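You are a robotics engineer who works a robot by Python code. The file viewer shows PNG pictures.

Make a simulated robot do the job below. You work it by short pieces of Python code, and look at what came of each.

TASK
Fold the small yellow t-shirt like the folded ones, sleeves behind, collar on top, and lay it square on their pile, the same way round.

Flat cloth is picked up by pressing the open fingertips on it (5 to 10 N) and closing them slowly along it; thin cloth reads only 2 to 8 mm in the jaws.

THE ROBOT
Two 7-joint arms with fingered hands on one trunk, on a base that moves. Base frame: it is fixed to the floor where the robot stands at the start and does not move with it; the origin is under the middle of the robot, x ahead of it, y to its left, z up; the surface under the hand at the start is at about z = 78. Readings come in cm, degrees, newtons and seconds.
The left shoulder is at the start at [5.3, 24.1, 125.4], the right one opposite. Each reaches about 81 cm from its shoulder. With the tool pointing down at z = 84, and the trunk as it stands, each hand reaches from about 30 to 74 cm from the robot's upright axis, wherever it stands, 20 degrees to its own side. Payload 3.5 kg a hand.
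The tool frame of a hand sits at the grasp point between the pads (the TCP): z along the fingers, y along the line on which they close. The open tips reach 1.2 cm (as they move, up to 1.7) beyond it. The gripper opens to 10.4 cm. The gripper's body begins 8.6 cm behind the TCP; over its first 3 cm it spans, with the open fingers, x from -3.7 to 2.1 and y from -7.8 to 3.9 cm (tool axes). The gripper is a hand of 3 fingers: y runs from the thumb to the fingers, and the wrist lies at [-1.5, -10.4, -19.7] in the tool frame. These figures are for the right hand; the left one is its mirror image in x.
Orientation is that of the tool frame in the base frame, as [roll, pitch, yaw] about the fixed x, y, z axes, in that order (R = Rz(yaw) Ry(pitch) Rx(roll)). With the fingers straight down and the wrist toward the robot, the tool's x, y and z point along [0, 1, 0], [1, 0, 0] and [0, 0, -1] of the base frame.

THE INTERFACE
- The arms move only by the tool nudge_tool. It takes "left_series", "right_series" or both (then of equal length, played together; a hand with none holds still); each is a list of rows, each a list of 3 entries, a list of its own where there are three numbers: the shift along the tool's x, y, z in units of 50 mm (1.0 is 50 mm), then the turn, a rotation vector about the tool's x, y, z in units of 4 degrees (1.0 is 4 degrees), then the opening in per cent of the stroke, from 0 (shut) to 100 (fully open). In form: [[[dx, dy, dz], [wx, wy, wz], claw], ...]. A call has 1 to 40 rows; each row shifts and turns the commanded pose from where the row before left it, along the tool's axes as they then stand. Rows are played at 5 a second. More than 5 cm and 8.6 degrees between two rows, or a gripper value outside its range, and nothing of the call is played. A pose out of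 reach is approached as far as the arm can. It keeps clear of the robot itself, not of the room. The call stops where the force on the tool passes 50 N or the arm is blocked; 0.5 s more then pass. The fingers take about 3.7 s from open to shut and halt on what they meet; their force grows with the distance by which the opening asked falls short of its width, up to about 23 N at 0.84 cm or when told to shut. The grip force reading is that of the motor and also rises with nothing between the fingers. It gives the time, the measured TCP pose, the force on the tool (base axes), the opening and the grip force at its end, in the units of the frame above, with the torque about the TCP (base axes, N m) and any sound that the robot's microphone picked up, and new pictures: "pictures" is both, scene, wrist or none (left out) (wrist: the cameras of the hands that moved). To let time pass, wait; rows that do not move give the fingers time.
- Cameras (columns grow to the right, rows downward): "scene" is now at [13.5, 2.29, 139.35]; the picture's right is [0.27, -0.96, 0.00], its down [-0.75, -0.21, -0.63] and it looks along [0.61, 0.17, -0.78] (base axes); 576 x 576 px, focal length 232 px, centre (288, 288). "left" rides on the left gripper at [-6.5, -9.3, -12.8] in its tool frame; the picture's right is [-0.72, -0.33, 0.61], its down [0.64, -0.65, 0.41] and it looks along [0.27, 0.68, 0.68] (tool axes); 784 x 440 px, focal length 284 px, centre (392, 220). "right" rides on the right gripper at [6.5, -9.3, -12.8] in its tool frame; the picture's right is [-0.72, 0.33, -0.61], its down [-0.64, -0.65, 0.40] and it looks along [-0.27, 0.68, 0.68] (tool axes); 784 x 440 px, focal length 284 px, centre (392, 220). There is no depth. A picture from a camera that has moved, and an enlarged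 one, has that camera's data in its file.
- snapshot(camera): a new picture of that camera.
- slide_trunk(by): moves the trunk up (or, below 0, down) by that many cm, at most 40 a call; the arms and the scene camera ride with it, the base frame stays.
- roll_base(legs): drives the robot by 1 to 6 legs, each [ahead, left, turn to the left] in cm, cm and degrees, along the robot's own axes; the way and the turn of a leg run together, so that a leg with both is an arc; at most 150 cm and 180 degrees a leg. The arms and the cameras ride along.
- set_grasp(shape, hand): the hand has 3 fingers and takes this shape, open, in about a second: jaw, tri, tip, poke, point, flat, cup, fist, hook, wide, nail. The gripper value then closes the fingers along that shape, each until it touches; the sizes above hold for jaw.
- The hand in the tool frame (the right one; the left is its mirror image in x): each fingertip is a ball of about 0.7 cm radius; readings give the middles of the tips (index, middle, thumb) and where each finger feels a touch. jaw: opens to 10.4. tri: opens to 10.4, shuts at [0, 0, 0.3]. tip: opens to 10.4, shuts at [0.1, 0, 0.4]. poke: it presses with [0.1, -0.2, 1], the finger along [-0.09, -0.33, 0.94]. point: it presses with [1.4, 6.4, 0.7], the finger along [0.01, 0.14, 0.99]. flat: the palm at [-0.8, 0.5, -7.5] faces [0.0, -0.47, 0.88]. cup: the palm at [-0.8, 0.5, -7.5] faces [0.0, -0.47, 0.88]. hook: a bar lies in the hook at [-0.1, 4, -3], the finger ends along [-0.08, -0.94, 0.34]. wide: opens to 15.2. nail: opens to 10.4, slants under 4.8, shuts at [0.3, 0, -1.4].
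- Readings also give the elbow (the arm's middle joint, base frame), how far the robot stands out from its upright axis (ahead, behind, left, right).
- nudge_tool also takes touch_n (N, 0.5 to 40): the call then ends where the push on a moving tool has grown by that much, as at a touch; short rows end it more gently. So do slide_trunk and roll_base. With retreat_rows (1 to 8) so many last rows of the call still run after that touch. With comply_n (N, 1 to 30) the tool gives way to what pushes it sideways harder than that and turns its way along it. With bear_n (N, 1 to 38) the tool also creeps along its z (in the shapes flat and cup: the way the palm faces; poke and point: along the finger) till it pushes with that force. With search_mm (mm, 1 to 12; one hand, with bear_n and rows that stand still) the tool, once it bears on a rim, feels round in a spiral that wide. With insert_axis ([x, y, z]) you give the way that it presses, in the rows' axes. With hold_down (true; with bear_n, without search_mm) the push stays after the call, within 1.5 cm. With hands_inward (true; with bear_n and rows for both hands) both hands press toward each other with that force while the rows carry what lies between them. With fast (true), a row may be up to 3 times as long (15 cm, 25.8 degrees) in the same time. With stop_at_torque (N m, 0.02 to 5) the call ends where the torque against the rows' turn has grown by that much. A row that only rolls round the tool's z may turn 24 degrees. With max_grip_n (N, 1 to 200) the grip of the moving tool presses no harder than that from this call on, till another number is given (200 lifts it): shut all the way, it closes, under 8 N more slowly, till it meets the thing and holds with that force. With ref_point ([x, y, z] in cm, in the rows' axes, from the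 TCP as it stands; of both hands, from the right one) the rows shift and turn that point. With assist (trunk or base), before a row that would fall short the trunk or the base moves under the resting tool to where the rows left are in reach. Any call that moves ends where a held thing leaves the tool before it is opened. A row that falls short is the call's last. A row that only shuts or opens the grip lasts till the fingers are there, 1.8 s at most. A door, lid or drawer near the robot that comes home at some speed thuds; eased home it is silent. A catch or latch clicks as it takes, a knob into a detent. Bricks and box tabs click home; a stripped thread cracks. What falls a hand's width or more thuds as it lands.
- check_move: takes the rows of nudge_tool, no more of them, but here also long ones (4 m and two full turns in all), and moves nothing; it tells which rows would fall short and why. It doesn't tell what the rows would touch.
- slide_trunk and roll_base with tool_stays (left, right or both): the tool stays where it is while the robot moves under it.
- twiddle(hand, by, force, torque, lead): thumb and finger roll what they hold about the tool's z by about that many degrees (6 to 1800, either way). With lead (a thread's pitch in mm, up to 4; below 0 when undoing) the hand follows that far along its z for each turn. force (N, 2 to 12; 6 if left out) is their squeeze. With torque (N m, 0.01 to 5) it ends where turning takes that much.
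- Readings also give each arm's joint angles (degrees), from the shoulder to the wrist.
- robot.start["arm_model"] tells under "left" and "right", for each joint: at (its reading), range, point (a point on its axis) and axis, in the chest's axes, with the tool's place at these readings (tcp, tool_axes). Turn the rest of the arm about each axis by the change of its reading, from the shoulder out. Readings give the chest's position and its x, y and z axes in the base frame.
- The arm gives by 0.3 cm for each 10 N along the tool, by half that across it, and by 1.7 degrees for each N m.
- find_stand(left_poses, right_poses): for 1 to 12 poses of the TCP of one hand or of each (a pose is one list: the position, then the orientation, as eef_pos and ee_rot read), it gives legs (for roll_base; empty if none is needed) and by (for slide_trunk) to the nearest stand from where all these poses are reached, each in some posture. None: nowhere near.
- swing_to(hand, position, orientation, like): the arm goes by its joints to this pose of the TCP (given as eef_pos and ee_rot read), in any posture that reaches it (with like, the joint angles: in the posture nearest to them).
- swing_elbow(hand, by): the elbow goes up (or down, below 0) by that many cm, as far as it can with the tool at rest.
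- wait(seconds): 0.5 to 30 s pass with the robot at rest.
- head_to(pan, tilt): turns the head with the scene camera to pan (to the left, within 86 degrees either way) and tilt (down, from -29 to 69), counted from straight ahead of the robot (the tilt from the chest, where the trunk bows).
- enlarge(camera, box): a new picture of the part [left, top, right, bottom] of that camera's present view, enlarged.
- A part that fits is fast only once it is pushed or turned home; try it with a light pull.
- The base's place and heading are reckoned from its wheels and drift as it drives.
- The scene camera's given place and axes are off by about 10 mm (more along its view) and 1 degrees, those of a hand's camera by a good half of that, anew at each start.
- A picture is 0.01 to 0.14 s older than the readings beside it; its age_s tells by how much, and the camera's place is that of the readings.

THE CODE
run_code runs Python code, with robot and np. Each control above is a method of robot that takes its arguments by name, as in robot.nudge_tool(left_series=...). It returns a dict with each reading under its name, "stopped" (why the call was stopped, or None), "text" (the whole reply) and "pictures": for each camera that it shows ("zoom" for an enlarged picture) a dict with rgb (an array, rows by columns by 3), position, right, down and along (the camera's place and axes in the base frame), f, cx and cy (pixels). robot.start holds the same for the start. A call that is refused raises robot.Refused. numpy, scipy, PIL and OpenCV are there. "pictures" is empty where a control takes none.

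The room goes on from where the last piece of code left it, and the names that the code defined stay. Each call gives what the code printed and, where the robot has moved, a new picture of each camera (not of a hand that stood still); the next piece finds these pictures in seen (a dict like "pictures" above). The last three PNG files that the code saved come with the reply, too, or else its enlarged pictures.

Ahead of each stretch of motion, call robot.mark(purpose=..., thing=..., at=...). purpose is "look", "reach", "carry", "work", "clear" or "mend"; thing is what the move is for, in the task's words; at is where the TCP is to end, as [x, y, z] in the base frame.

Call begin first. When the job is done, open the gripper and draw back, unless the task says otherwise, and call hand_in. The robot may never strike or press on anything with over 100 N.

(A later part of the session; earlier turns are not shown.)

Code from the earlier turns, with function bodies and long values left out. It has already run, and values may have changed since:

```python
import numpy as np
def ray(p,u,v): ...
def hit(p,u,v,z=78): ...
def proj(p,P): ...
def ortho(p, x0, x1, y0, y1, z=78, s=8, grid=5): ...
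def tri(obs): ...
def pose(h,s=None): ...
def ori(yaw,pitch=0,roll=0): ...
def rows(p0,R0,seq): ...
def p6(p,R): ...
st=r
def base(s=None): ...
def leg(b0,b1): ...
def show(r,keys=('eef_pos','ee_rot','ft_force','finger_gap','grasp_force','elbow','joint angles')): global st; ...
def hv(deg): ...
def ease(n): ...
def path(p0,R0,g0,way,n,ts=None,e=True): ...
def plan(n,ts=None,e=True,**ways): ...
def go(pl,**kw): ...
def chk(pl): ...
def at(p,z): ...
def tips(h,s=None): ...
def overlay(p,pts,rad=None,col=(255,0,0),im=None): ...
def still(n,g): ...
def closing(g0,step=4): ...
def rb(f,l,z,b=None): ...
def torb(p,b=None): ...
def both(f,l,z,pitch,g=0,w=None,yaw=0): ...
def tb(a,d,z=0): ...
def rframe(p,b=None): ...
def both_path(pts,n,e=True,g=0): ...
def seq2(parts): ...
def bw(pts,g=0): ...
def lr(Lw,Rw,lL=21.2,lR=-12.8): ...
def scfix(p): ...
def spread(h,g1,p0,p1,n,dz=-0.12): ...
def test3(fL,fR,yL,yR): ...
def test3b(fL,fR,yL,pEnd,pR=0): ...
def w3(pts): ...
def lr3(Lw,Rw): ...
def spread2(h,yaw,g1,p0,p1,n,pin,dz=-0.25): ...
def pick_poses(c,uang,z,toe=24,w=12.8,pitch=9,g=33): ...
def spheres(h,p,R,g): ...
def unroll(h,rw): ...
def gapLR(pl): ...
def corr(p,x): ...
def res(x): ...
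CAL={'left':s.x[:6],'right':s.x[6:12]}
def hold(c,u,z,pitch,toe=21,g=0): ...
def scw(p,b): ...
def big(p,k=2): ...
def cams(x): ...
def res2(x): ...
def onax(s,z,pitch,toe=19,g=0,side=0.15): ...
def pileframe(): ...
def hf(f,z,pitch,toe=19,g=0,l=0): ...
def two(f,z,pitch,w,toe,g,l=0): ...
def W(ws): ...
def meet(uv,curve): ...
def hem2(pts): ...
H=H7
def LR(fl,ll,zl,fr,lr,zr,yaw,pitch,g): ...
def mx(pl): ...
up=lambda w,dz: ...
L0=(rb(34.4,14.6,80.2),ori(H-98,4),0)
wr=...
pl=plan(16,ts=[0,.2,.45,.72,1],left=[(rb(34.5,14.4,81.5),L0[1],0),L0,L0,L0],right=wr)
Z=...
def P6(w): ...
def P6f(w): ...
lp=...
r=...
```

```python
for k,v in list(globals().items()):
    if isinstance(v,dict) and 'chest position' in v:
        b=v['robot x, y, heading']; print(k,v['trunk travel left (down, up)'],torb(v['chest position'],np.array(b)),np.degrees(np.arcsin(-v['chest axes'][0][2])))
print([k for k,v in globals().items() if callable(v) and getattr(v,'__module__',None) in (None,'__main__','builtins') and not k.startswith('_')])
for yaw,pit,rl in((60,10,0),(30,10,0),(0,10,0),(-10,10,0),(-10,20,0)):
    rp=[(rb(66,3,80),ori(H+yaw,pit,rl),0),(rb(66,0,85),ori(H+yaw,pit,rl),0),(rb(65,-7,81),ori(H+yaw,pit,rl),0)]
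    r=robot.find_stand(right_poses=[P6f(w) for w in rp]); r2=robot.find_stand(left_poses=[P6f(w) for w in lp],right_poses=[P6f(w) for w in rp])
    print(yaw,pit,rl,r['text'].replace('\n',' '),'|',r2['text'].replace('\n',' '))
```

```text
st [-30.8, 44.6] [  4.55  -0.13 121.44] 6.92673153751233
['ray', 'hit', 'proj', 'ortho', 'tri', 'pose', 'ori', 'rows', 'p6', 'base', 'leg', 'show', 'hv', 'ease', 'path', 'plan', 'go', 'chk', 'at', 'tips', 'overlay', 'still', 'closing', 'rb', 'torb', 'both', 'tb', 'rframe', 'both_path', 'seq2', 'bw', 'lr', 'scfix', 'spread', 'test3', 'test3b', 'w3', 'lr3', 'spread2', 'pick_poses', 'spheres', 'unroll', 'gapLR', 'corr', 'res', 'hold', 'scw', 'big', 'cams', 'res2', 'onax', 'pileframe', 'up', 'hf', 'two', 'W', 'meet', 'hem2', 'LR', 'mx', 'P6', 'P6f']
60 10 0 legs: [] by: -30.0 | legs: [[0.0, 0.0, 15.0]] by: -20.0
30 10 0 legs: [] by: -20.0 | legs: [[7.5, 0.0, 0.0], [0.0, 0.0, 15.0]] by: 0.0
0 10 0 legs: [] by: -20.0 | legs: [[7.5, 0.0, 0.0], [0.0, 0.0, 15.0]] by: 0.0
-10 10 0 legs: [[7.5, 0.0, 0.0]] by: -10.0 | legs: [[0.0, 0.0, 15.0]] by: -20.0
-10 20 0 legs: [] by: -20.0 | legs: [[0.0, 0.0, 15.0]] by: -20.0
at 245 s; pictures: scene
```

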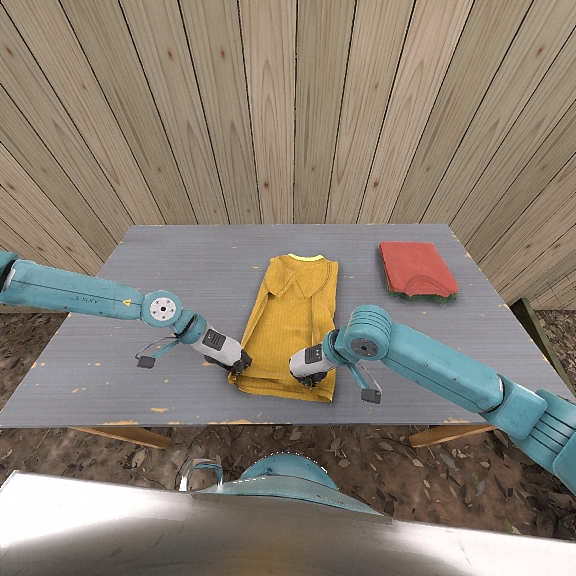

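```python
s0=robot.start; print(s0['chest position'],np.degrees(np.arcsin(-s0['chest axes'][0][2])),s0['trunk travel left (down, up)'])
for yaw,pit,rl in((60,10,0),(55,12,-15),(30,15,-8),(0,15,0),(-10,20,0),(0,25,0)):
  pl=plan(20,ts=[0,.15,.8,1],right=[(rb(34,-3,86),ori(H+85,0),30),(rb(62,0,86),ori(H+yaw,pit,rl),30),(rb(66.5,2.8,80.3),ori(H+yaw,pit,rl),30)])
  t=robot.check_move(**pl)['text']; print(yaw,pit,rl,t.split('\n')[0])
  pl={'right_series':rows(*pose('right'),[(rb(40,-3,86),ori(H+yaw,pit,rl),30),(rb(66.5,2.8,80.3),ori(H+yaw,pit,rl),30)])}
  t=robot.check_move(**pl)['text']; print('    ',t.split('\n')[0])
```

```text
[3.28, 0.0, 125.55] 5.226892433442249 [-35.0, 40.4]
60 10 0 right hand would fall short: row 18, 19, 20 (row 18: the arm is stretched; short by 1.0 cm and 0.0 degrees; the last pose is in reach with the trunk moved by -15.0 cm; with assist the robot looks for a place from which the rows are in reach)
     right hand would fall short: row 2 (row 2: the arm is stretched; short by 2.8 cm and 0.0 degrees; the last pose is in reach with the trunk moved by -15.0 cm; with assist the robot looks for a place from which the rows are in reach)
55 12 -15 every row is in reach
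     every row is in reach
30 15 -8 every row is in reach
     every row is in reach
0 15 0 every row is in reach
     every row is in reach
-10 20 0 every row is in reach
     every row is in reach
0 25 0 every row is in reach
     every row is in reach
at 245 s; pictures: scene
```

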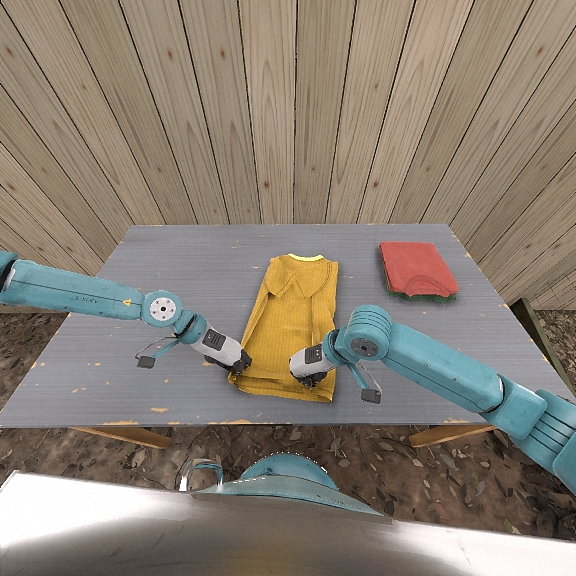

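```python
Rc=ori(H+55,10,-13)
pl=seq2([(6,{'right':[(rb(33.2,-1.6,80.6),ori(H+90,-5),32)]}),
         (17,{'right':[(rb(33.6,-0.3,83),ori(H+88,-2),32),(rb(48,-2,87),ori(H+70,5,-7),32),(rb(63,-3.5,85.5),Rc,32)]},[0,.15,.55,1])])
r=robot.check_move(**pl); print(r['text'],mx(pl))
if 'short' not in r['text']:
    robot.mark(purpose='reach',thing='left sleeve of the yellow t-shirt',at=list(rb(65,2,80.3)))
    r=go(pl,pictures='both')
    P2=r['pictures']
    big(P2['right']).save('r.png')
    Z=robot.enlarge(camera='scene',box=[225,240,395,410])['pictures']['zoom']
    ortho(rframe(corr(Z,CAL['scene'])),25,85,-24,22,z=79,s=16).save('o.png')
    ZS=robot.enlarge(camera='scene',box=[255,245,325,315])['pictures']['zoom']; big(ZS).save('s.png')
```

```text
every row is in reach
right fingertips at the last pose, as now bent (base frame): [[111.0, 16.2, 85.0], [112.1, 17.5, 85.4], [112.5, 16.0, 85.0]] {'right_series': (np.float64(3.7), np.float64(3.9), 23)}
stopped: None | t 249.9 | base [111.86, -46.78, 93.2] | trunk [-30.8, 44.6] | chest [111.73, -42.23, 121.43] | out [67.0, 24.0, 53.0, 36.0]
  left {'eef_pos': [95.29, -13.19, 80.29], 'ee_rot': [176.2, 0.0, 85.2], 'ft_force': [0.5, -0.5, 0.5], 'finger_gap': 0.8, 'grasp_force': 11.2, 'elbow': [65.5, -21.1, 117.8], 'joint angles': [93.0, 48.1, -131.1, 110.0, -56.8, 21.6, 106.2]}
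  right {'eef_pos': [111.81, 16.33, 85.45], 'ee_rot': [170.3, 13.0, -121.6], 'ft_force': [0.8, 0.1, -0.3], 'finger_gap': 3.36, 'grasp_force': 0.1, 'elbow': [138.9, -15.4, 102.5], 'joint angles': [54.9, 12.7, -49.9, 68.0, 47.5, -47.5, -25.3]}
  extra {"right joints allow a turn about the tool's z of": [100.0, -40.0]}
at 250 s; pictures: scene, right, r.png, o.png, s.png
```

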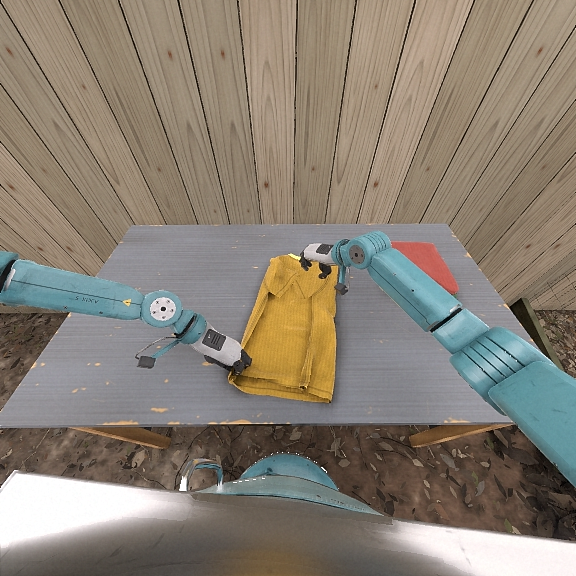

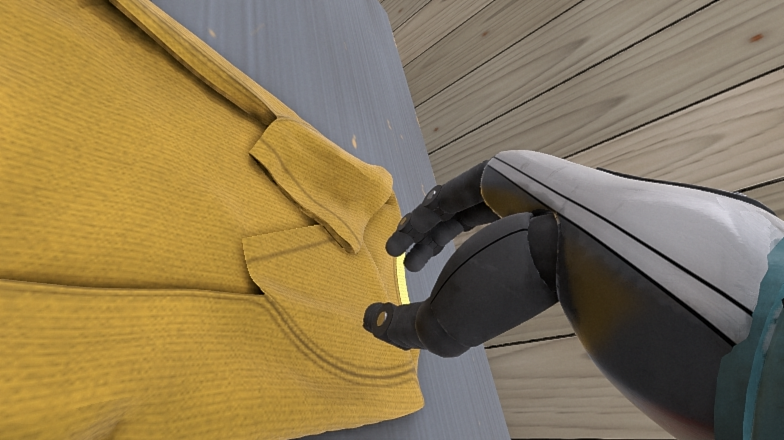

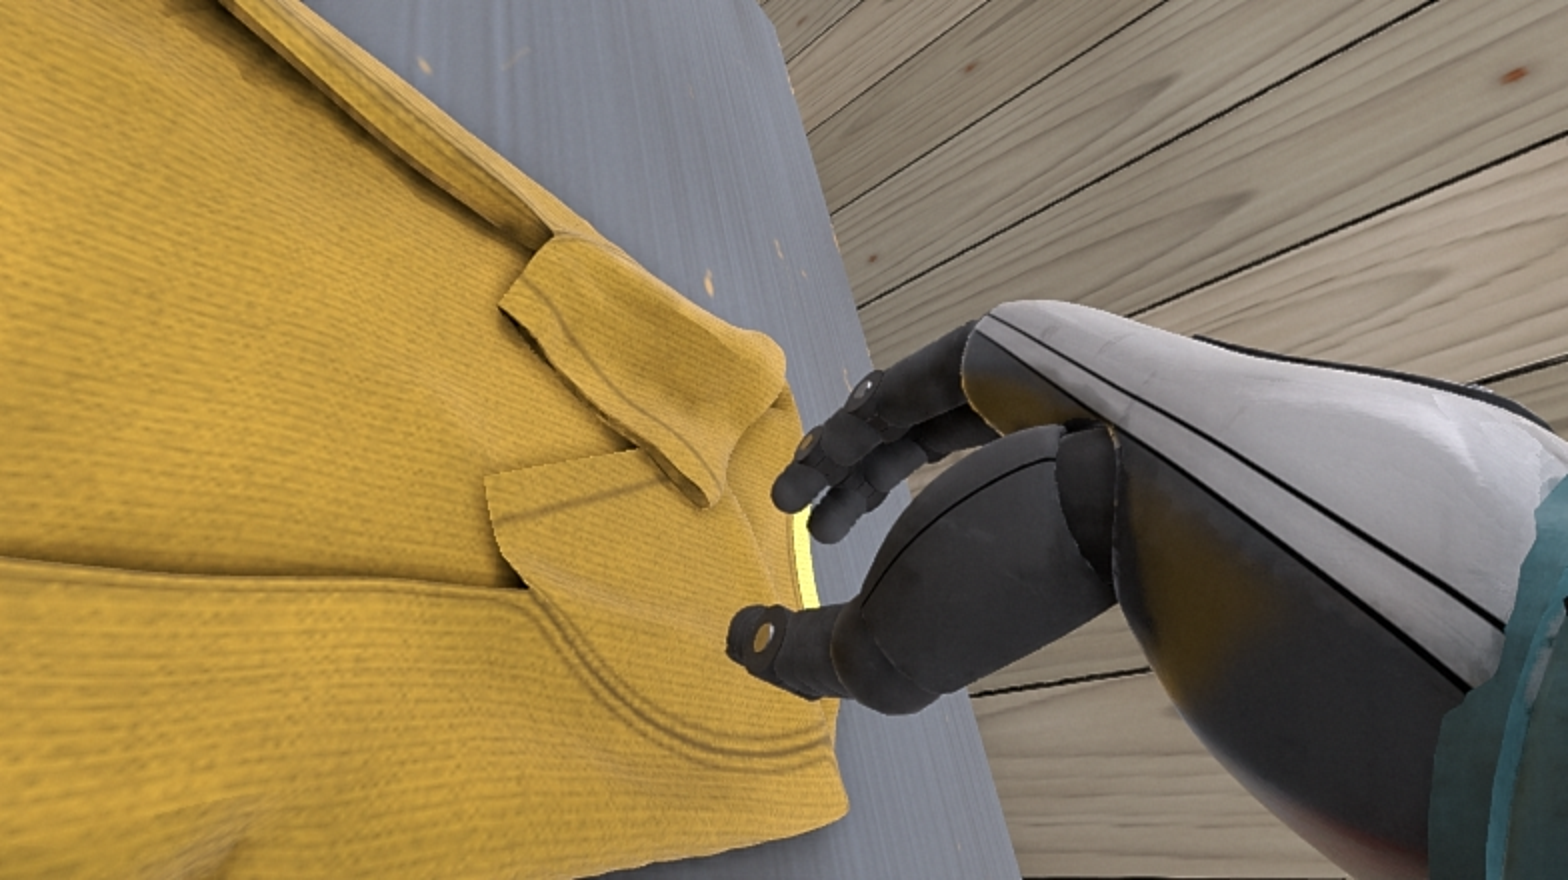

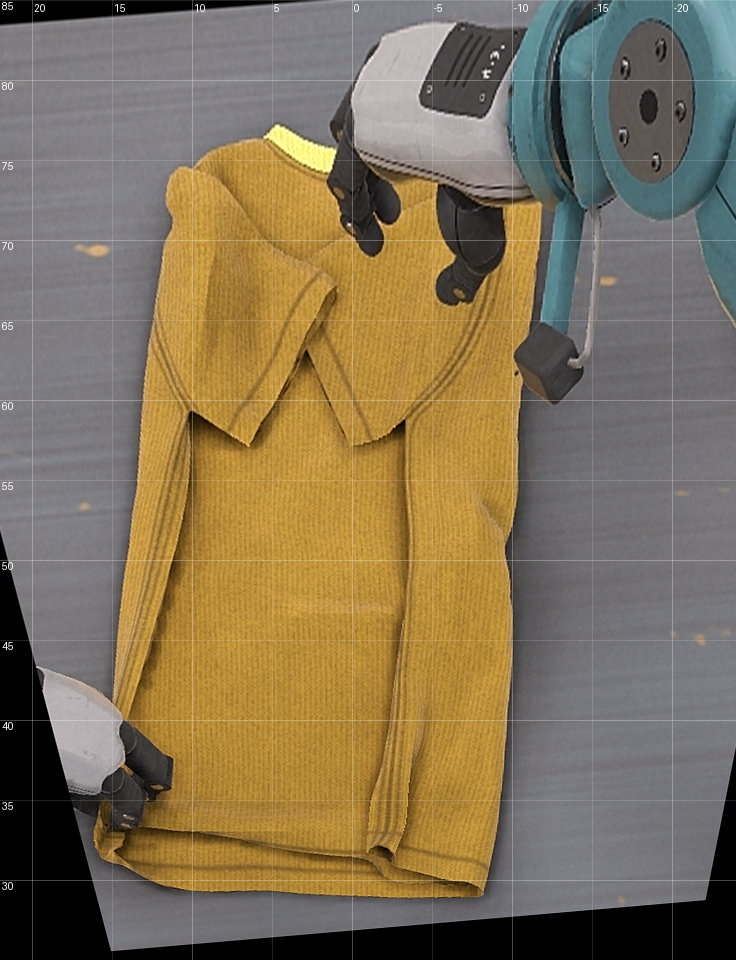

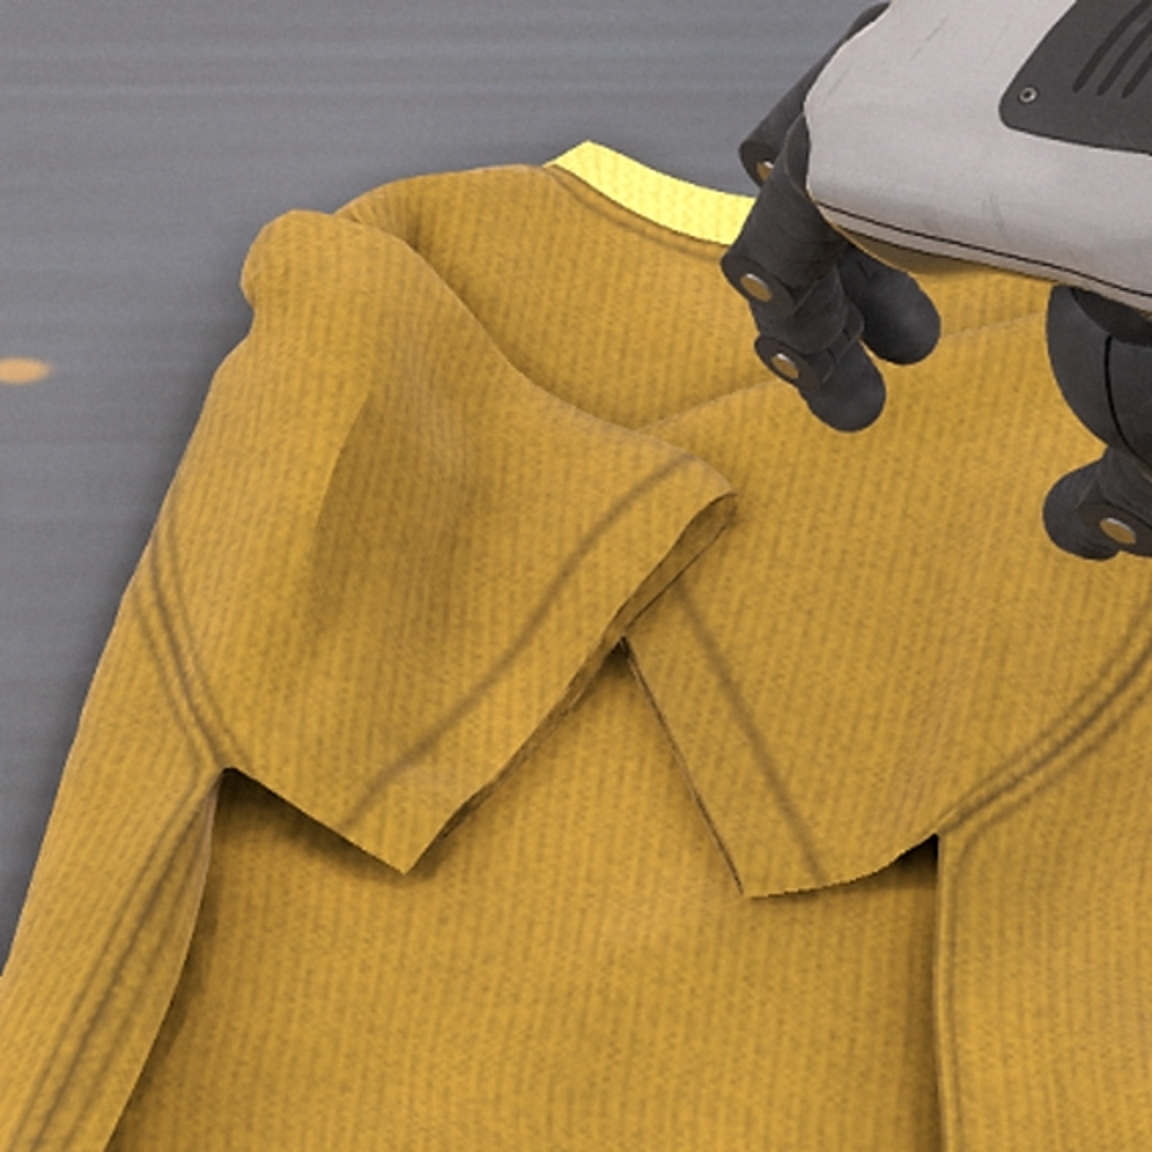

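```python
ZR=robot.enlarge(camera='right',box=[220,130,420,280])['pictures']['zoom']; big(ZR).save('r.png')
cS=rframe(corr(ZS,CAL['scene'])); fR=rframe(corr(P2['right'],CAL['right']))
for n,a,b in (('U top',(735,493),(718,497)),('L low corner',(404,874),(499,303)),('cross',(622,638),(637,448)),('R low corner',(746,896),(485,476)),('R armpit',(936,835),(528,588)),('L armpit',(230,768),(556,235)),('R stitch/L cuff',(680,595),(668,480)),('L stitch low',(346,826),(524,276))):
    print(n,tri([(cS,a[0]/2,a[1]/2),(fR,b[0]/2,b[1]/2)]))
```

```text
U top (array([65.92,  0.92, 80.33]), [0.013496535744122552, 0.013496535744116881])
L low corner (array([56.9 ,  6.47, 79.22]), [0.050630854441891186, 0.050630854441900096])
cross (array([63.16,  2.94, 78.85]), [0.08964577952559963, 0.08964577952558779])
R low corner (array([57.06,  0.17, 79.01]), [0.06446174505667135, 0.06446174505665324])
R armpit (array([58.15, -3.23, 79.75]), [0.08206001578069284, 0.08206001578068978])
L armpit (array([58.24,  9.8 , 80.33]), [0.05364755973423887, 0.05364755973424914])
R stitch/L cuff (array([64.53,  1.87, 78.88]), [0.06172737169391199, 0.061727371693916976])
L stitch low (array([57.4 ,  7.57, 79.86]), [0.08209565518489675, 0.08209565518488499])
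at 250 s; pictures: r.png
```

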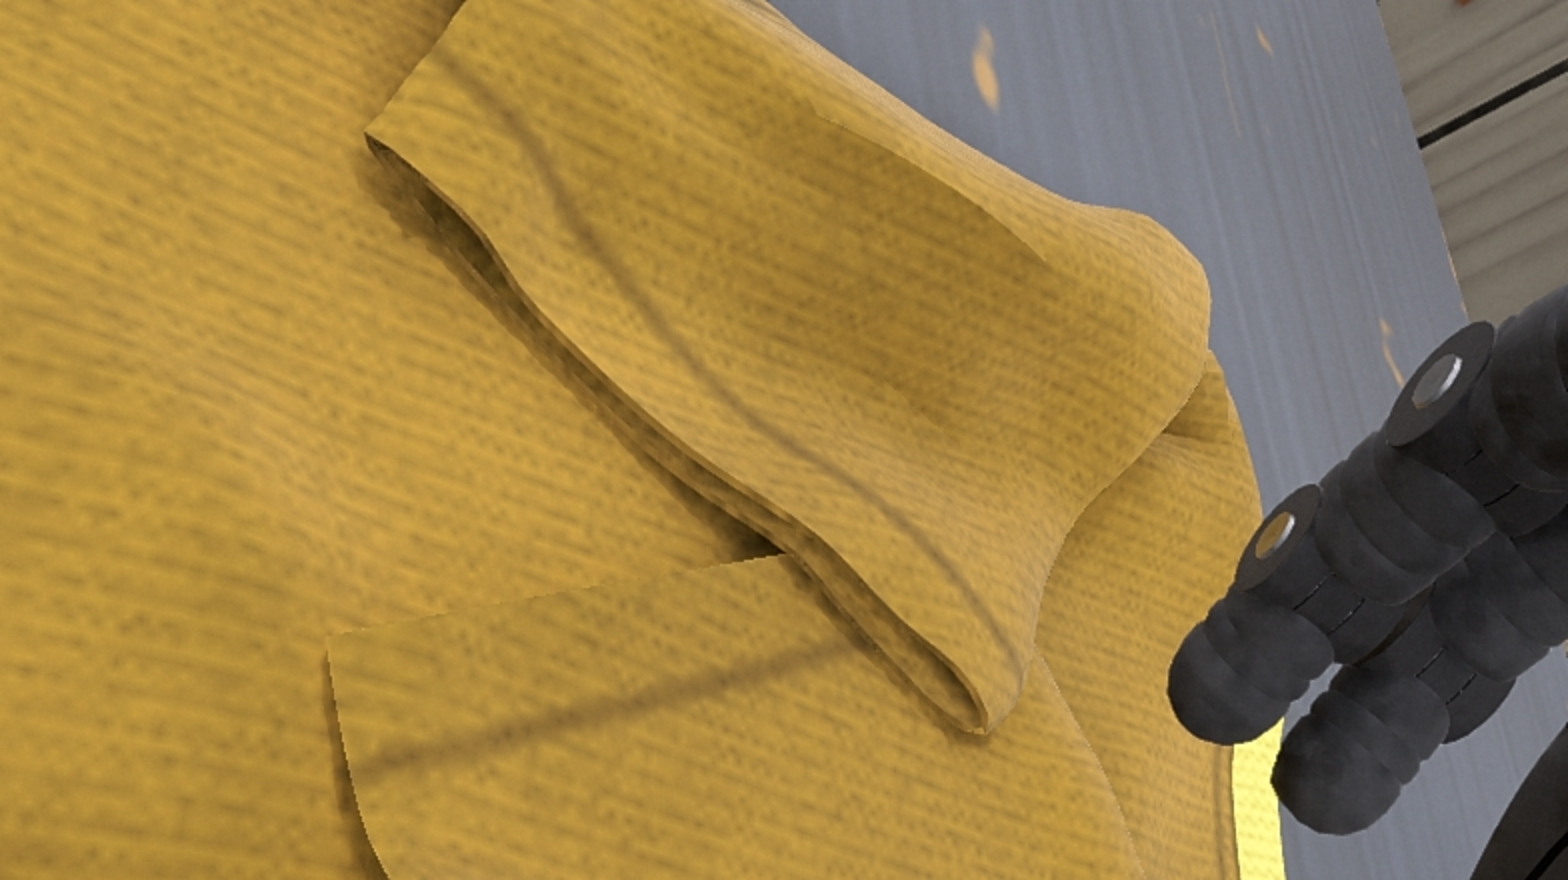

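```python
Rc=ori(H+56,6.5,-14)
gc=(rb(64.7,2.8,80.08),Rc,24)
pl=plan(9,ts=[0,.7,1],right=[(rb(64.4,2.2,82.3),Rc,24),gc])
r=robot.check_move(**pl); print(r['text'],mx(pl))
if 'short' not in r['text']:
    r=go(pl,pictures='wrist'); print([torb(t) for t in tips('right')])
    big(robot.enlarge(camera='right',box=[280,180,500,345])['pictures']['zoom']).save('r.png')
    big(robot.enlarge(camera='scene',box=[255,245,325,315])['pictures']['zoom']).save('s.png')
```

```text
every row is in reach
right fingertips at the last pose, as now bent (base frame): [[103.2, 18.4, 79.9], [104.0, 19.9, 80.3], [107.7, 16.6, 79.6]] {'right_series': (np.float64(1.4), np.float64(0.7), 9)}
stopped: None | t 252.3 | base [111.86, -46.78, 93.2] | trunk [-30.8, 44.6] | chest [111.73, -42.21, 121.41] | out [68.0, 24.0, 53.0, 30.0]
  left {'eef_pos': [95.29, -13.19, 80.28], 'ee_rot': [176.2, 0.1, 85.2], 'ft_force': [0.3, -0.8, 0.1], 'finger_gap': 0.8, 'grasp_force': 10.8, 'elbow': [65.5, -21.1, 117.8], 'joint angles': [93.0, 48.1, -131.1, 110.0, -56.8, 21.6, 106.3]}
  right {'eef_pos': [105.43, 17.64, 80.09], 'ee_rot': [173.2, 13.8, -120.9], 'ft_force': [0.7, 0.6, -0.1], 'finger_gap': 2.62, 'grasp_force': 0.0, 'elbow': [130.1, -13.8, 105.3], 'joint angles': [62.2, -3.3, -59.6, 37.7, 52.9, -34.6, -31.0]}
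  extra {"right joints allow a turn about the tool's z of": [0.0, 0.0]}
[array([65.39,  4.75, 79.8 ]), array([66.75,  3.92, 80.16]), array([63.75,  1.17, 79.52])]
at 252 s; pictures: scene, right, r.png, s.png
```

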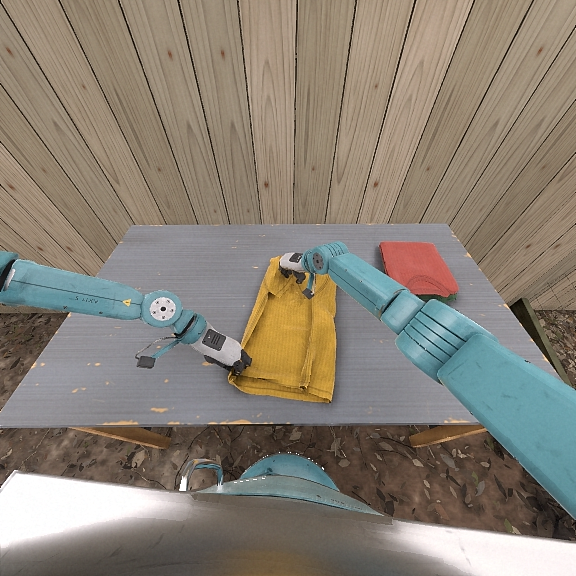

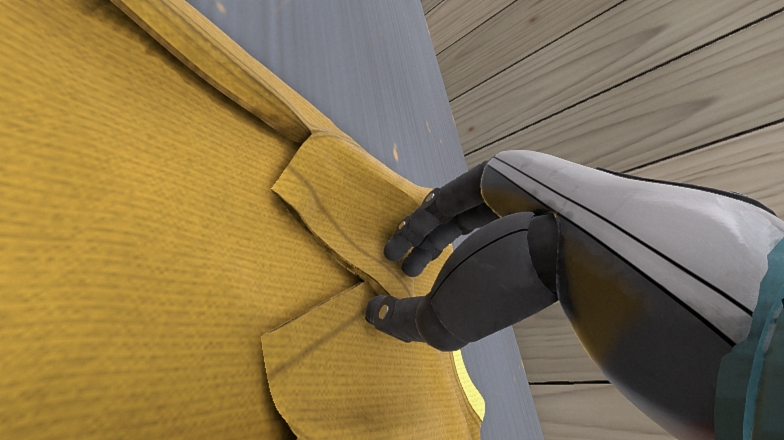

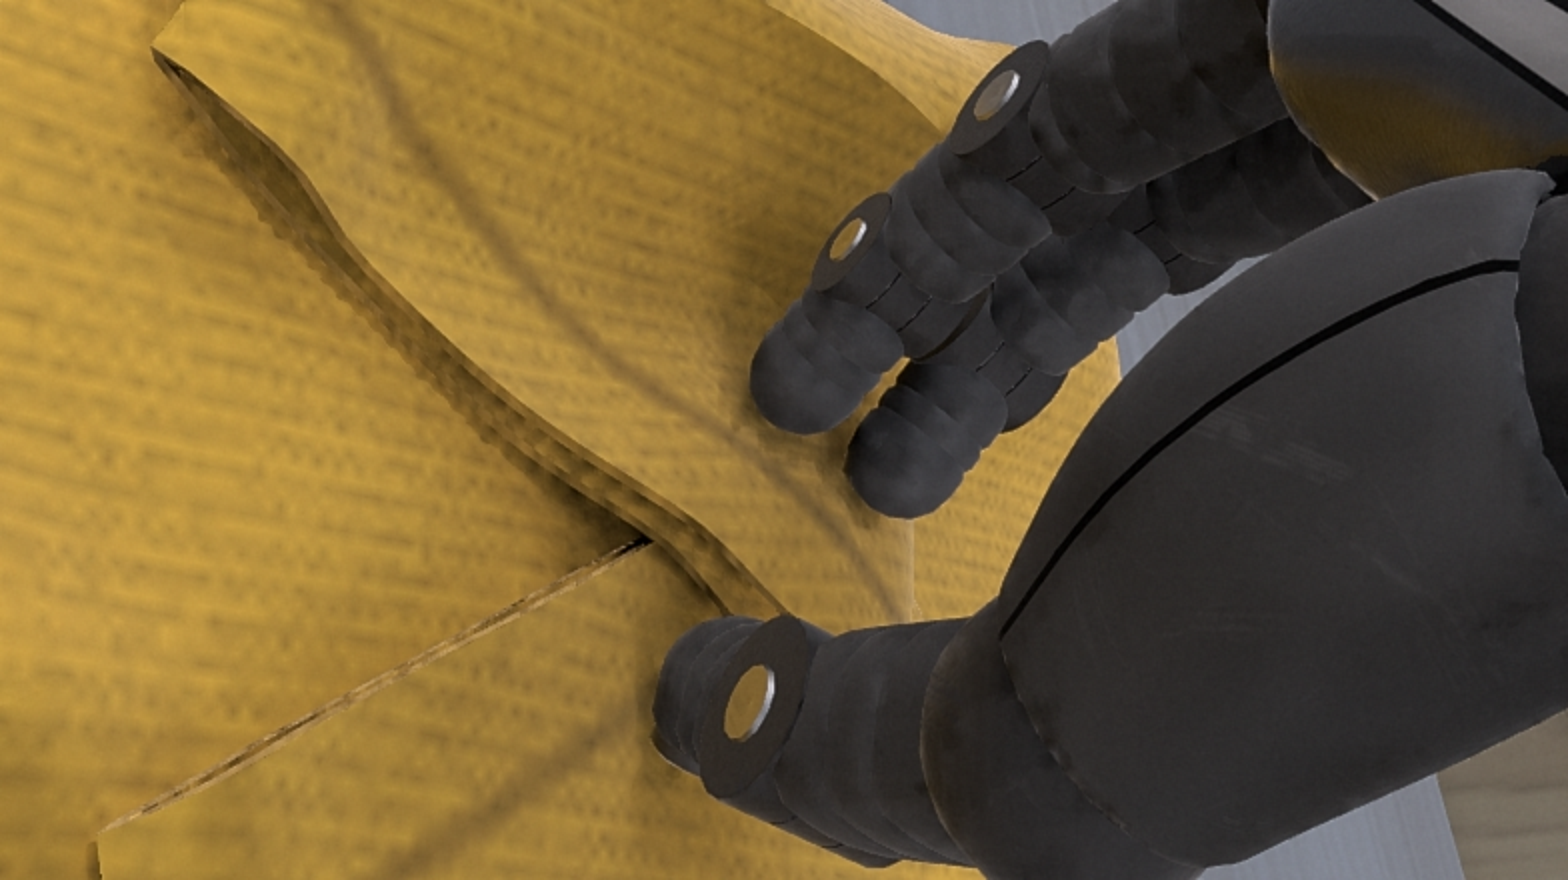

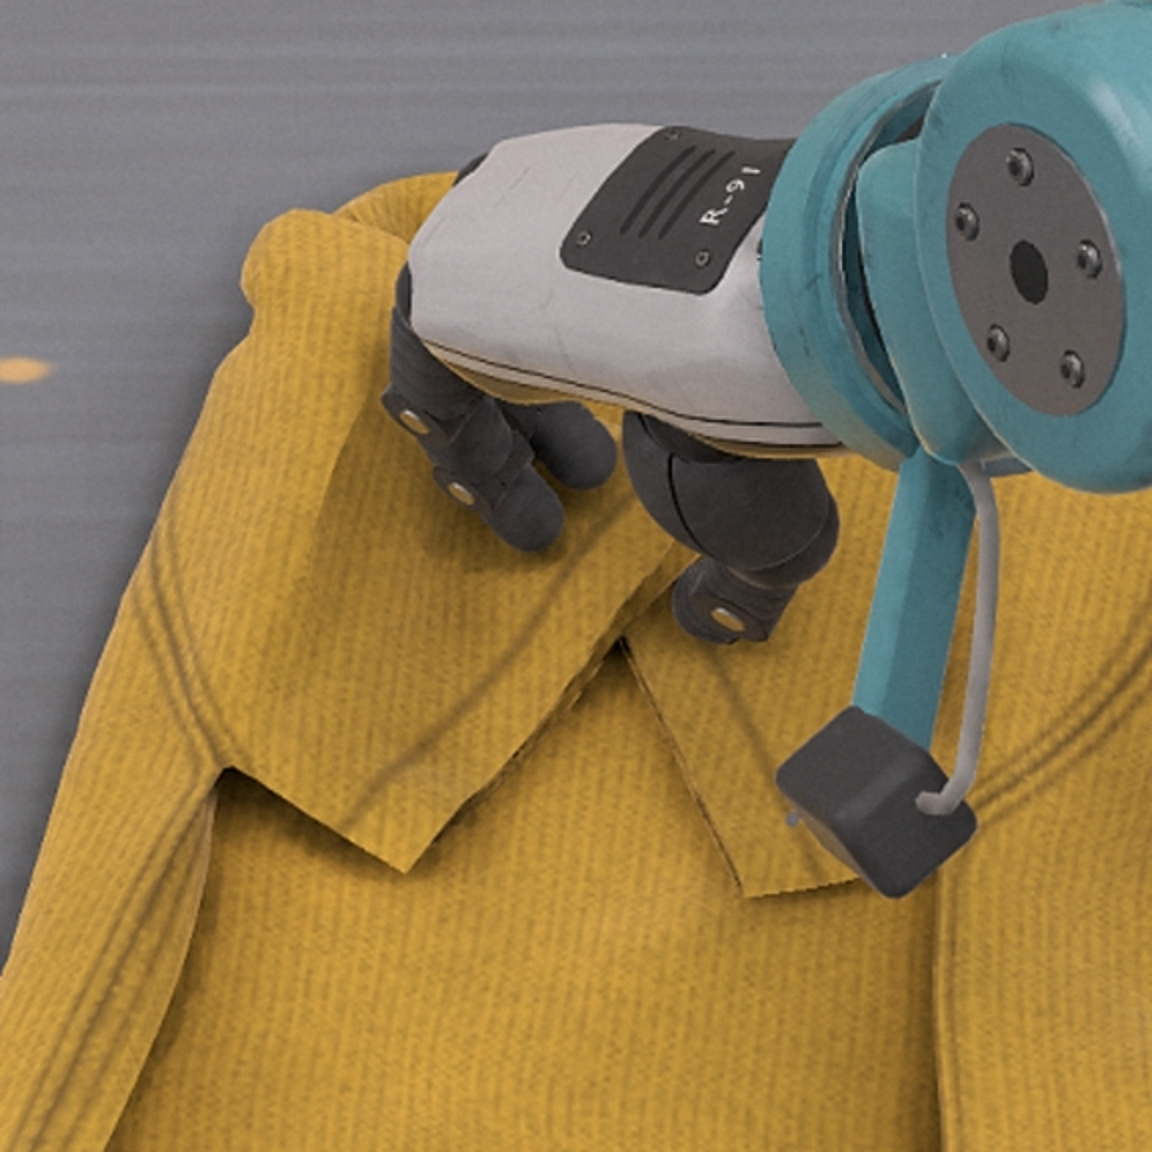

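```python
pl=plan(2,right=[(rb(64.75,2.85,79.82),ori(H+56,5,-14),24)])
pl['right_series']+=still(1,24)+closing(24,2.5)
r=robot.check_move(**pl); print(r['text'],mx(pl))
if 'short' not in r['text']:
    r=go(pl,max_grip_n=10,pictures='wrist'); print([torb(t) for t in tips('right')])
    big(robot.enlarge(camera='right',box=[280,180,500,345])['pictures']['zoom']).save('r.png')
    big(robot.enlarge(camera='scene',box=[255,245,325,315])['pictures']['zoom']).save('s.png')
```

```text
every row is in reach
right fingertips at the last pose, as now bent (base frame): [[103.4, 18.3, 79.5], [104.3, 19.7, 79.9], [107.2, 16.8, 79.4]] {'right_series': (np.float64(0.1), np.float64(0.9), 10)}
stopped: None | t 255.4 | base [111.86, -46.79, 93.2] | trunk [-30.8, 44.6] | chest [111.73, -42.25, 121.48] | out [68.0, 24.0, 53.0, 30.0]
  left {'eef_pos': [95.29, -13.2, 80.29], 'ee_rot': [176.2, 0.0, 85.2], 'ft_force': [0.5, -0.3, 0.1], 'finger_gap': 0.8, 'grasp_force': 11.2, 'elbow': [65.5, -21.1, 117.8], 'joint angles': [92.8, 48.1, -131.0, 109.9, -56.8, 21.6, 106.1]}
  right {'eef_pos': [105.42, 17.67, 79.9], 'ee_rot': [175.1, 14.3, -120.9], 'ft_force': [0.6, 0.3, -0.1], 'finger_gap': 0.84, 'grasp_force': 9.7, 'elbow': [129.3, -13.5, 106.2], 'joint angles': [64.3, -4.6, -64.3, 34.5, 54.9, -34.1, -29.0]}
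  extra {'left_mean force': [0.4, -0.26, 0.17], 'right_mean force': [0.36, 0.38, -0.3], "right joints allow a turn about the tool's z of": [0.0, 0.0]}
[array([64.77,  3.9 , 79.52]), array([66.2 ,  2.9 , 79.95]), array([64.33,  2.53, 79.83])]
at 256 s; pictures: scene, right, r.png, s.png
```

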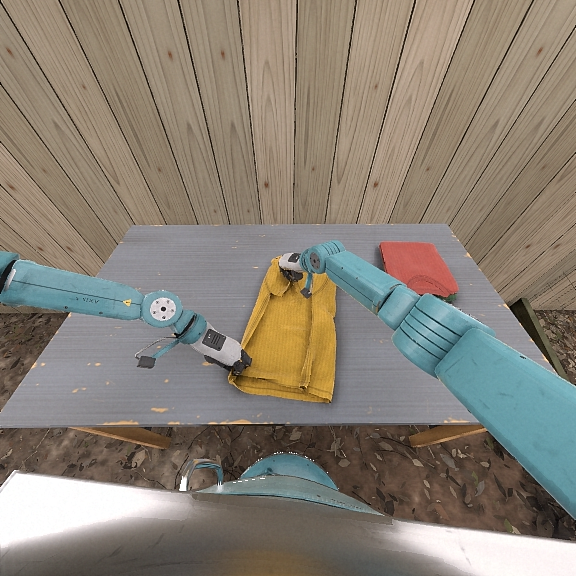

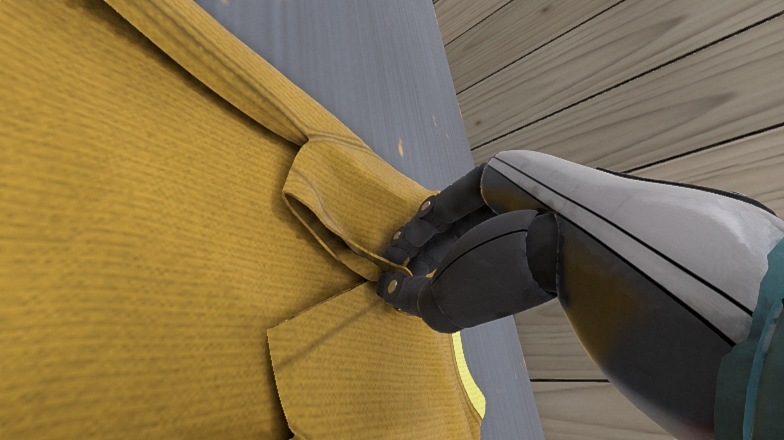

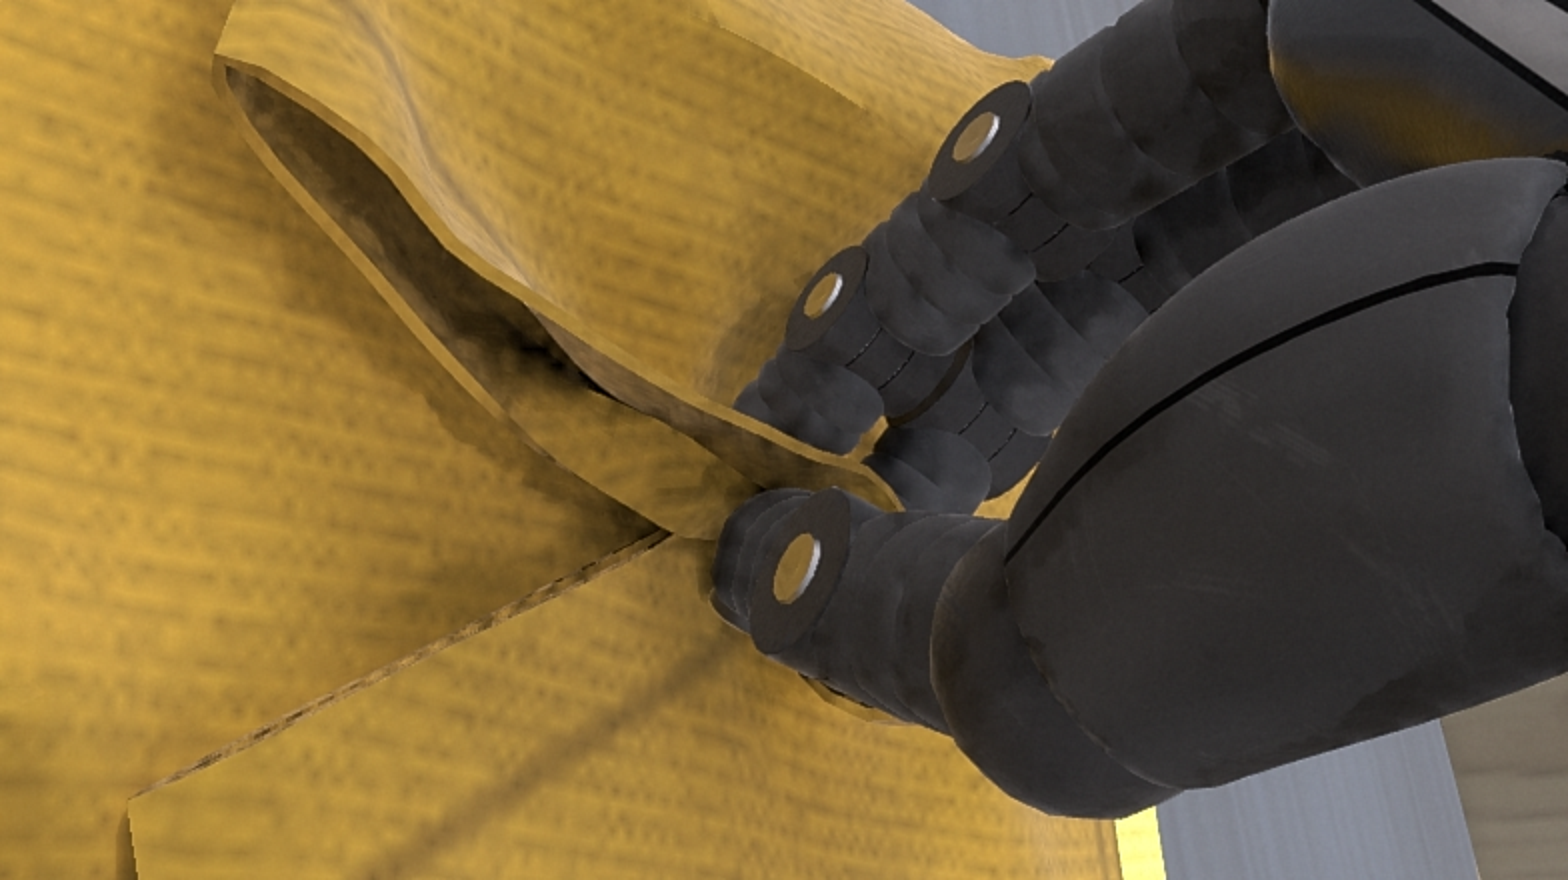

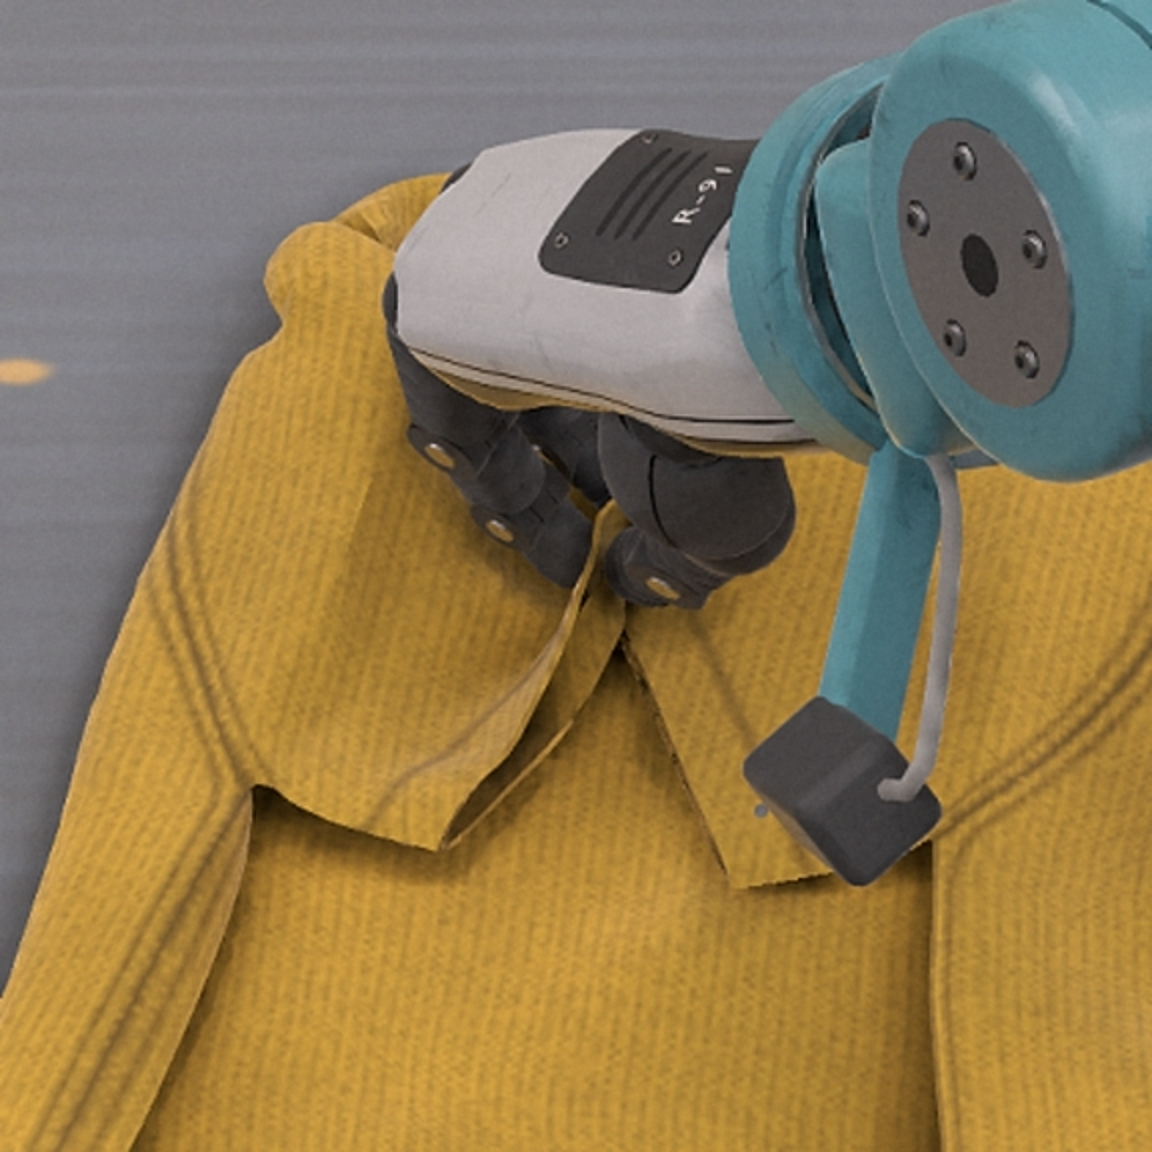

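```python
wl=[(rb(34.2,14,83),ori(H-97,3),0),(rb(33.7,11.3,84.8),ori(H-95,0),0),(rb(33.1,7.3,83.6),ori(H-92,-4),0),(rb(32.8,4.9,80.7),ori(H-90,-8),0)]
wr=[(rb(64.7,2.4,81.8),ori(H+56,7,-14),0),(rb(64.7,0.3,83),ori(H+57,7,-13),0),(rb(64.7,-2.9,82.6),ori(H+58,7,-12),0),(rb(64.7,-5.0,81.0),ori(H+58,7,-11),0)]
pl=plan(18,ts=[0,.2,.45,.74,1],left=wl,right=wr)
r=robot.check_move(**pl); print(r['text'],mx(pl),gapLR(pl).min())
if 'short' not in r['text']:
    robot.mark(purpose='work',thing='left side of the yellow t-shirt',at=list(wl[-1][0]))
    r=go(pl,pictures='both')
    P2=r['pictures']
    big(P2['left']).save('l.png')
    big(P2['right']).save('r.png')
    Z=robot.enlarge(camera='scene',box=[225,240,395,410])['pictures']['zoom']
    ortho(rframe(corr(Z,CAL['scene'])),25,85,-24,22,z=79,s=16).save('o.png')
```

```text
every row is in reach
left fingertips at the last pose, as now bent (base frame): [[106.0, -14.9, 80.3], [106.0, -13.2, 80.4], [104.6, -14.5, 80.7]]
right fingertips at the last pose, as now bent (base frame): [[112.2, 18.1, 80.7], [113.1, 19.5, 81.1], [113.7, 17.9, 80.8]] {'left_series': (np.float64(1.1), np.float64(1.3), 18), 'right_series': (np.float64(0.9), np.float64(0.6), 18)} 16.0
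stopped: None | t 259.7 | base [111.86, -46.79, 93.2] | trunk [-30.8, 44.6] | chest [111.73, -42.25, 121.44] | out [68.0, 24.0, 46.0, 35.0]
  left {'eef_pos': [105.21, -14.31, 80.74], 'ee_rot': [-172.1, 0.1, 92.9], 'ft_force': [1.1, -0.3, 1.0], 'finger_gap': 0.8, 'grasp_force': 10.9, 'elbow': [71.0, -20.1, 107.7], 'joint angles': [66.2, 36.1, -95.0, 115.7, -118.6, 52.0, 171.7]}
  right {'eef_pos': [113.19, 18.14, 80.97], 'ee_rot': [172.7, 10.9, -118.8], 'ft_force': [0.7, 0.6, -0.3], 'finger_gap': 0.77, 'grasp_force': 10.2, 'elbow': [137.5, -13.2, 105.4], 'joint angles': [63.0, 11.0, -64.1, 48.4, 70.6, -37.3, -39.5]}
  extra {"left joints allow a turn about the tool's z of": [310.0, 0.0], "right joints allow a turn about the tool's z of": [0.0, -20.0]}
at 260 s; pictures: scene, right, left, l.png, r.png, o.png
```

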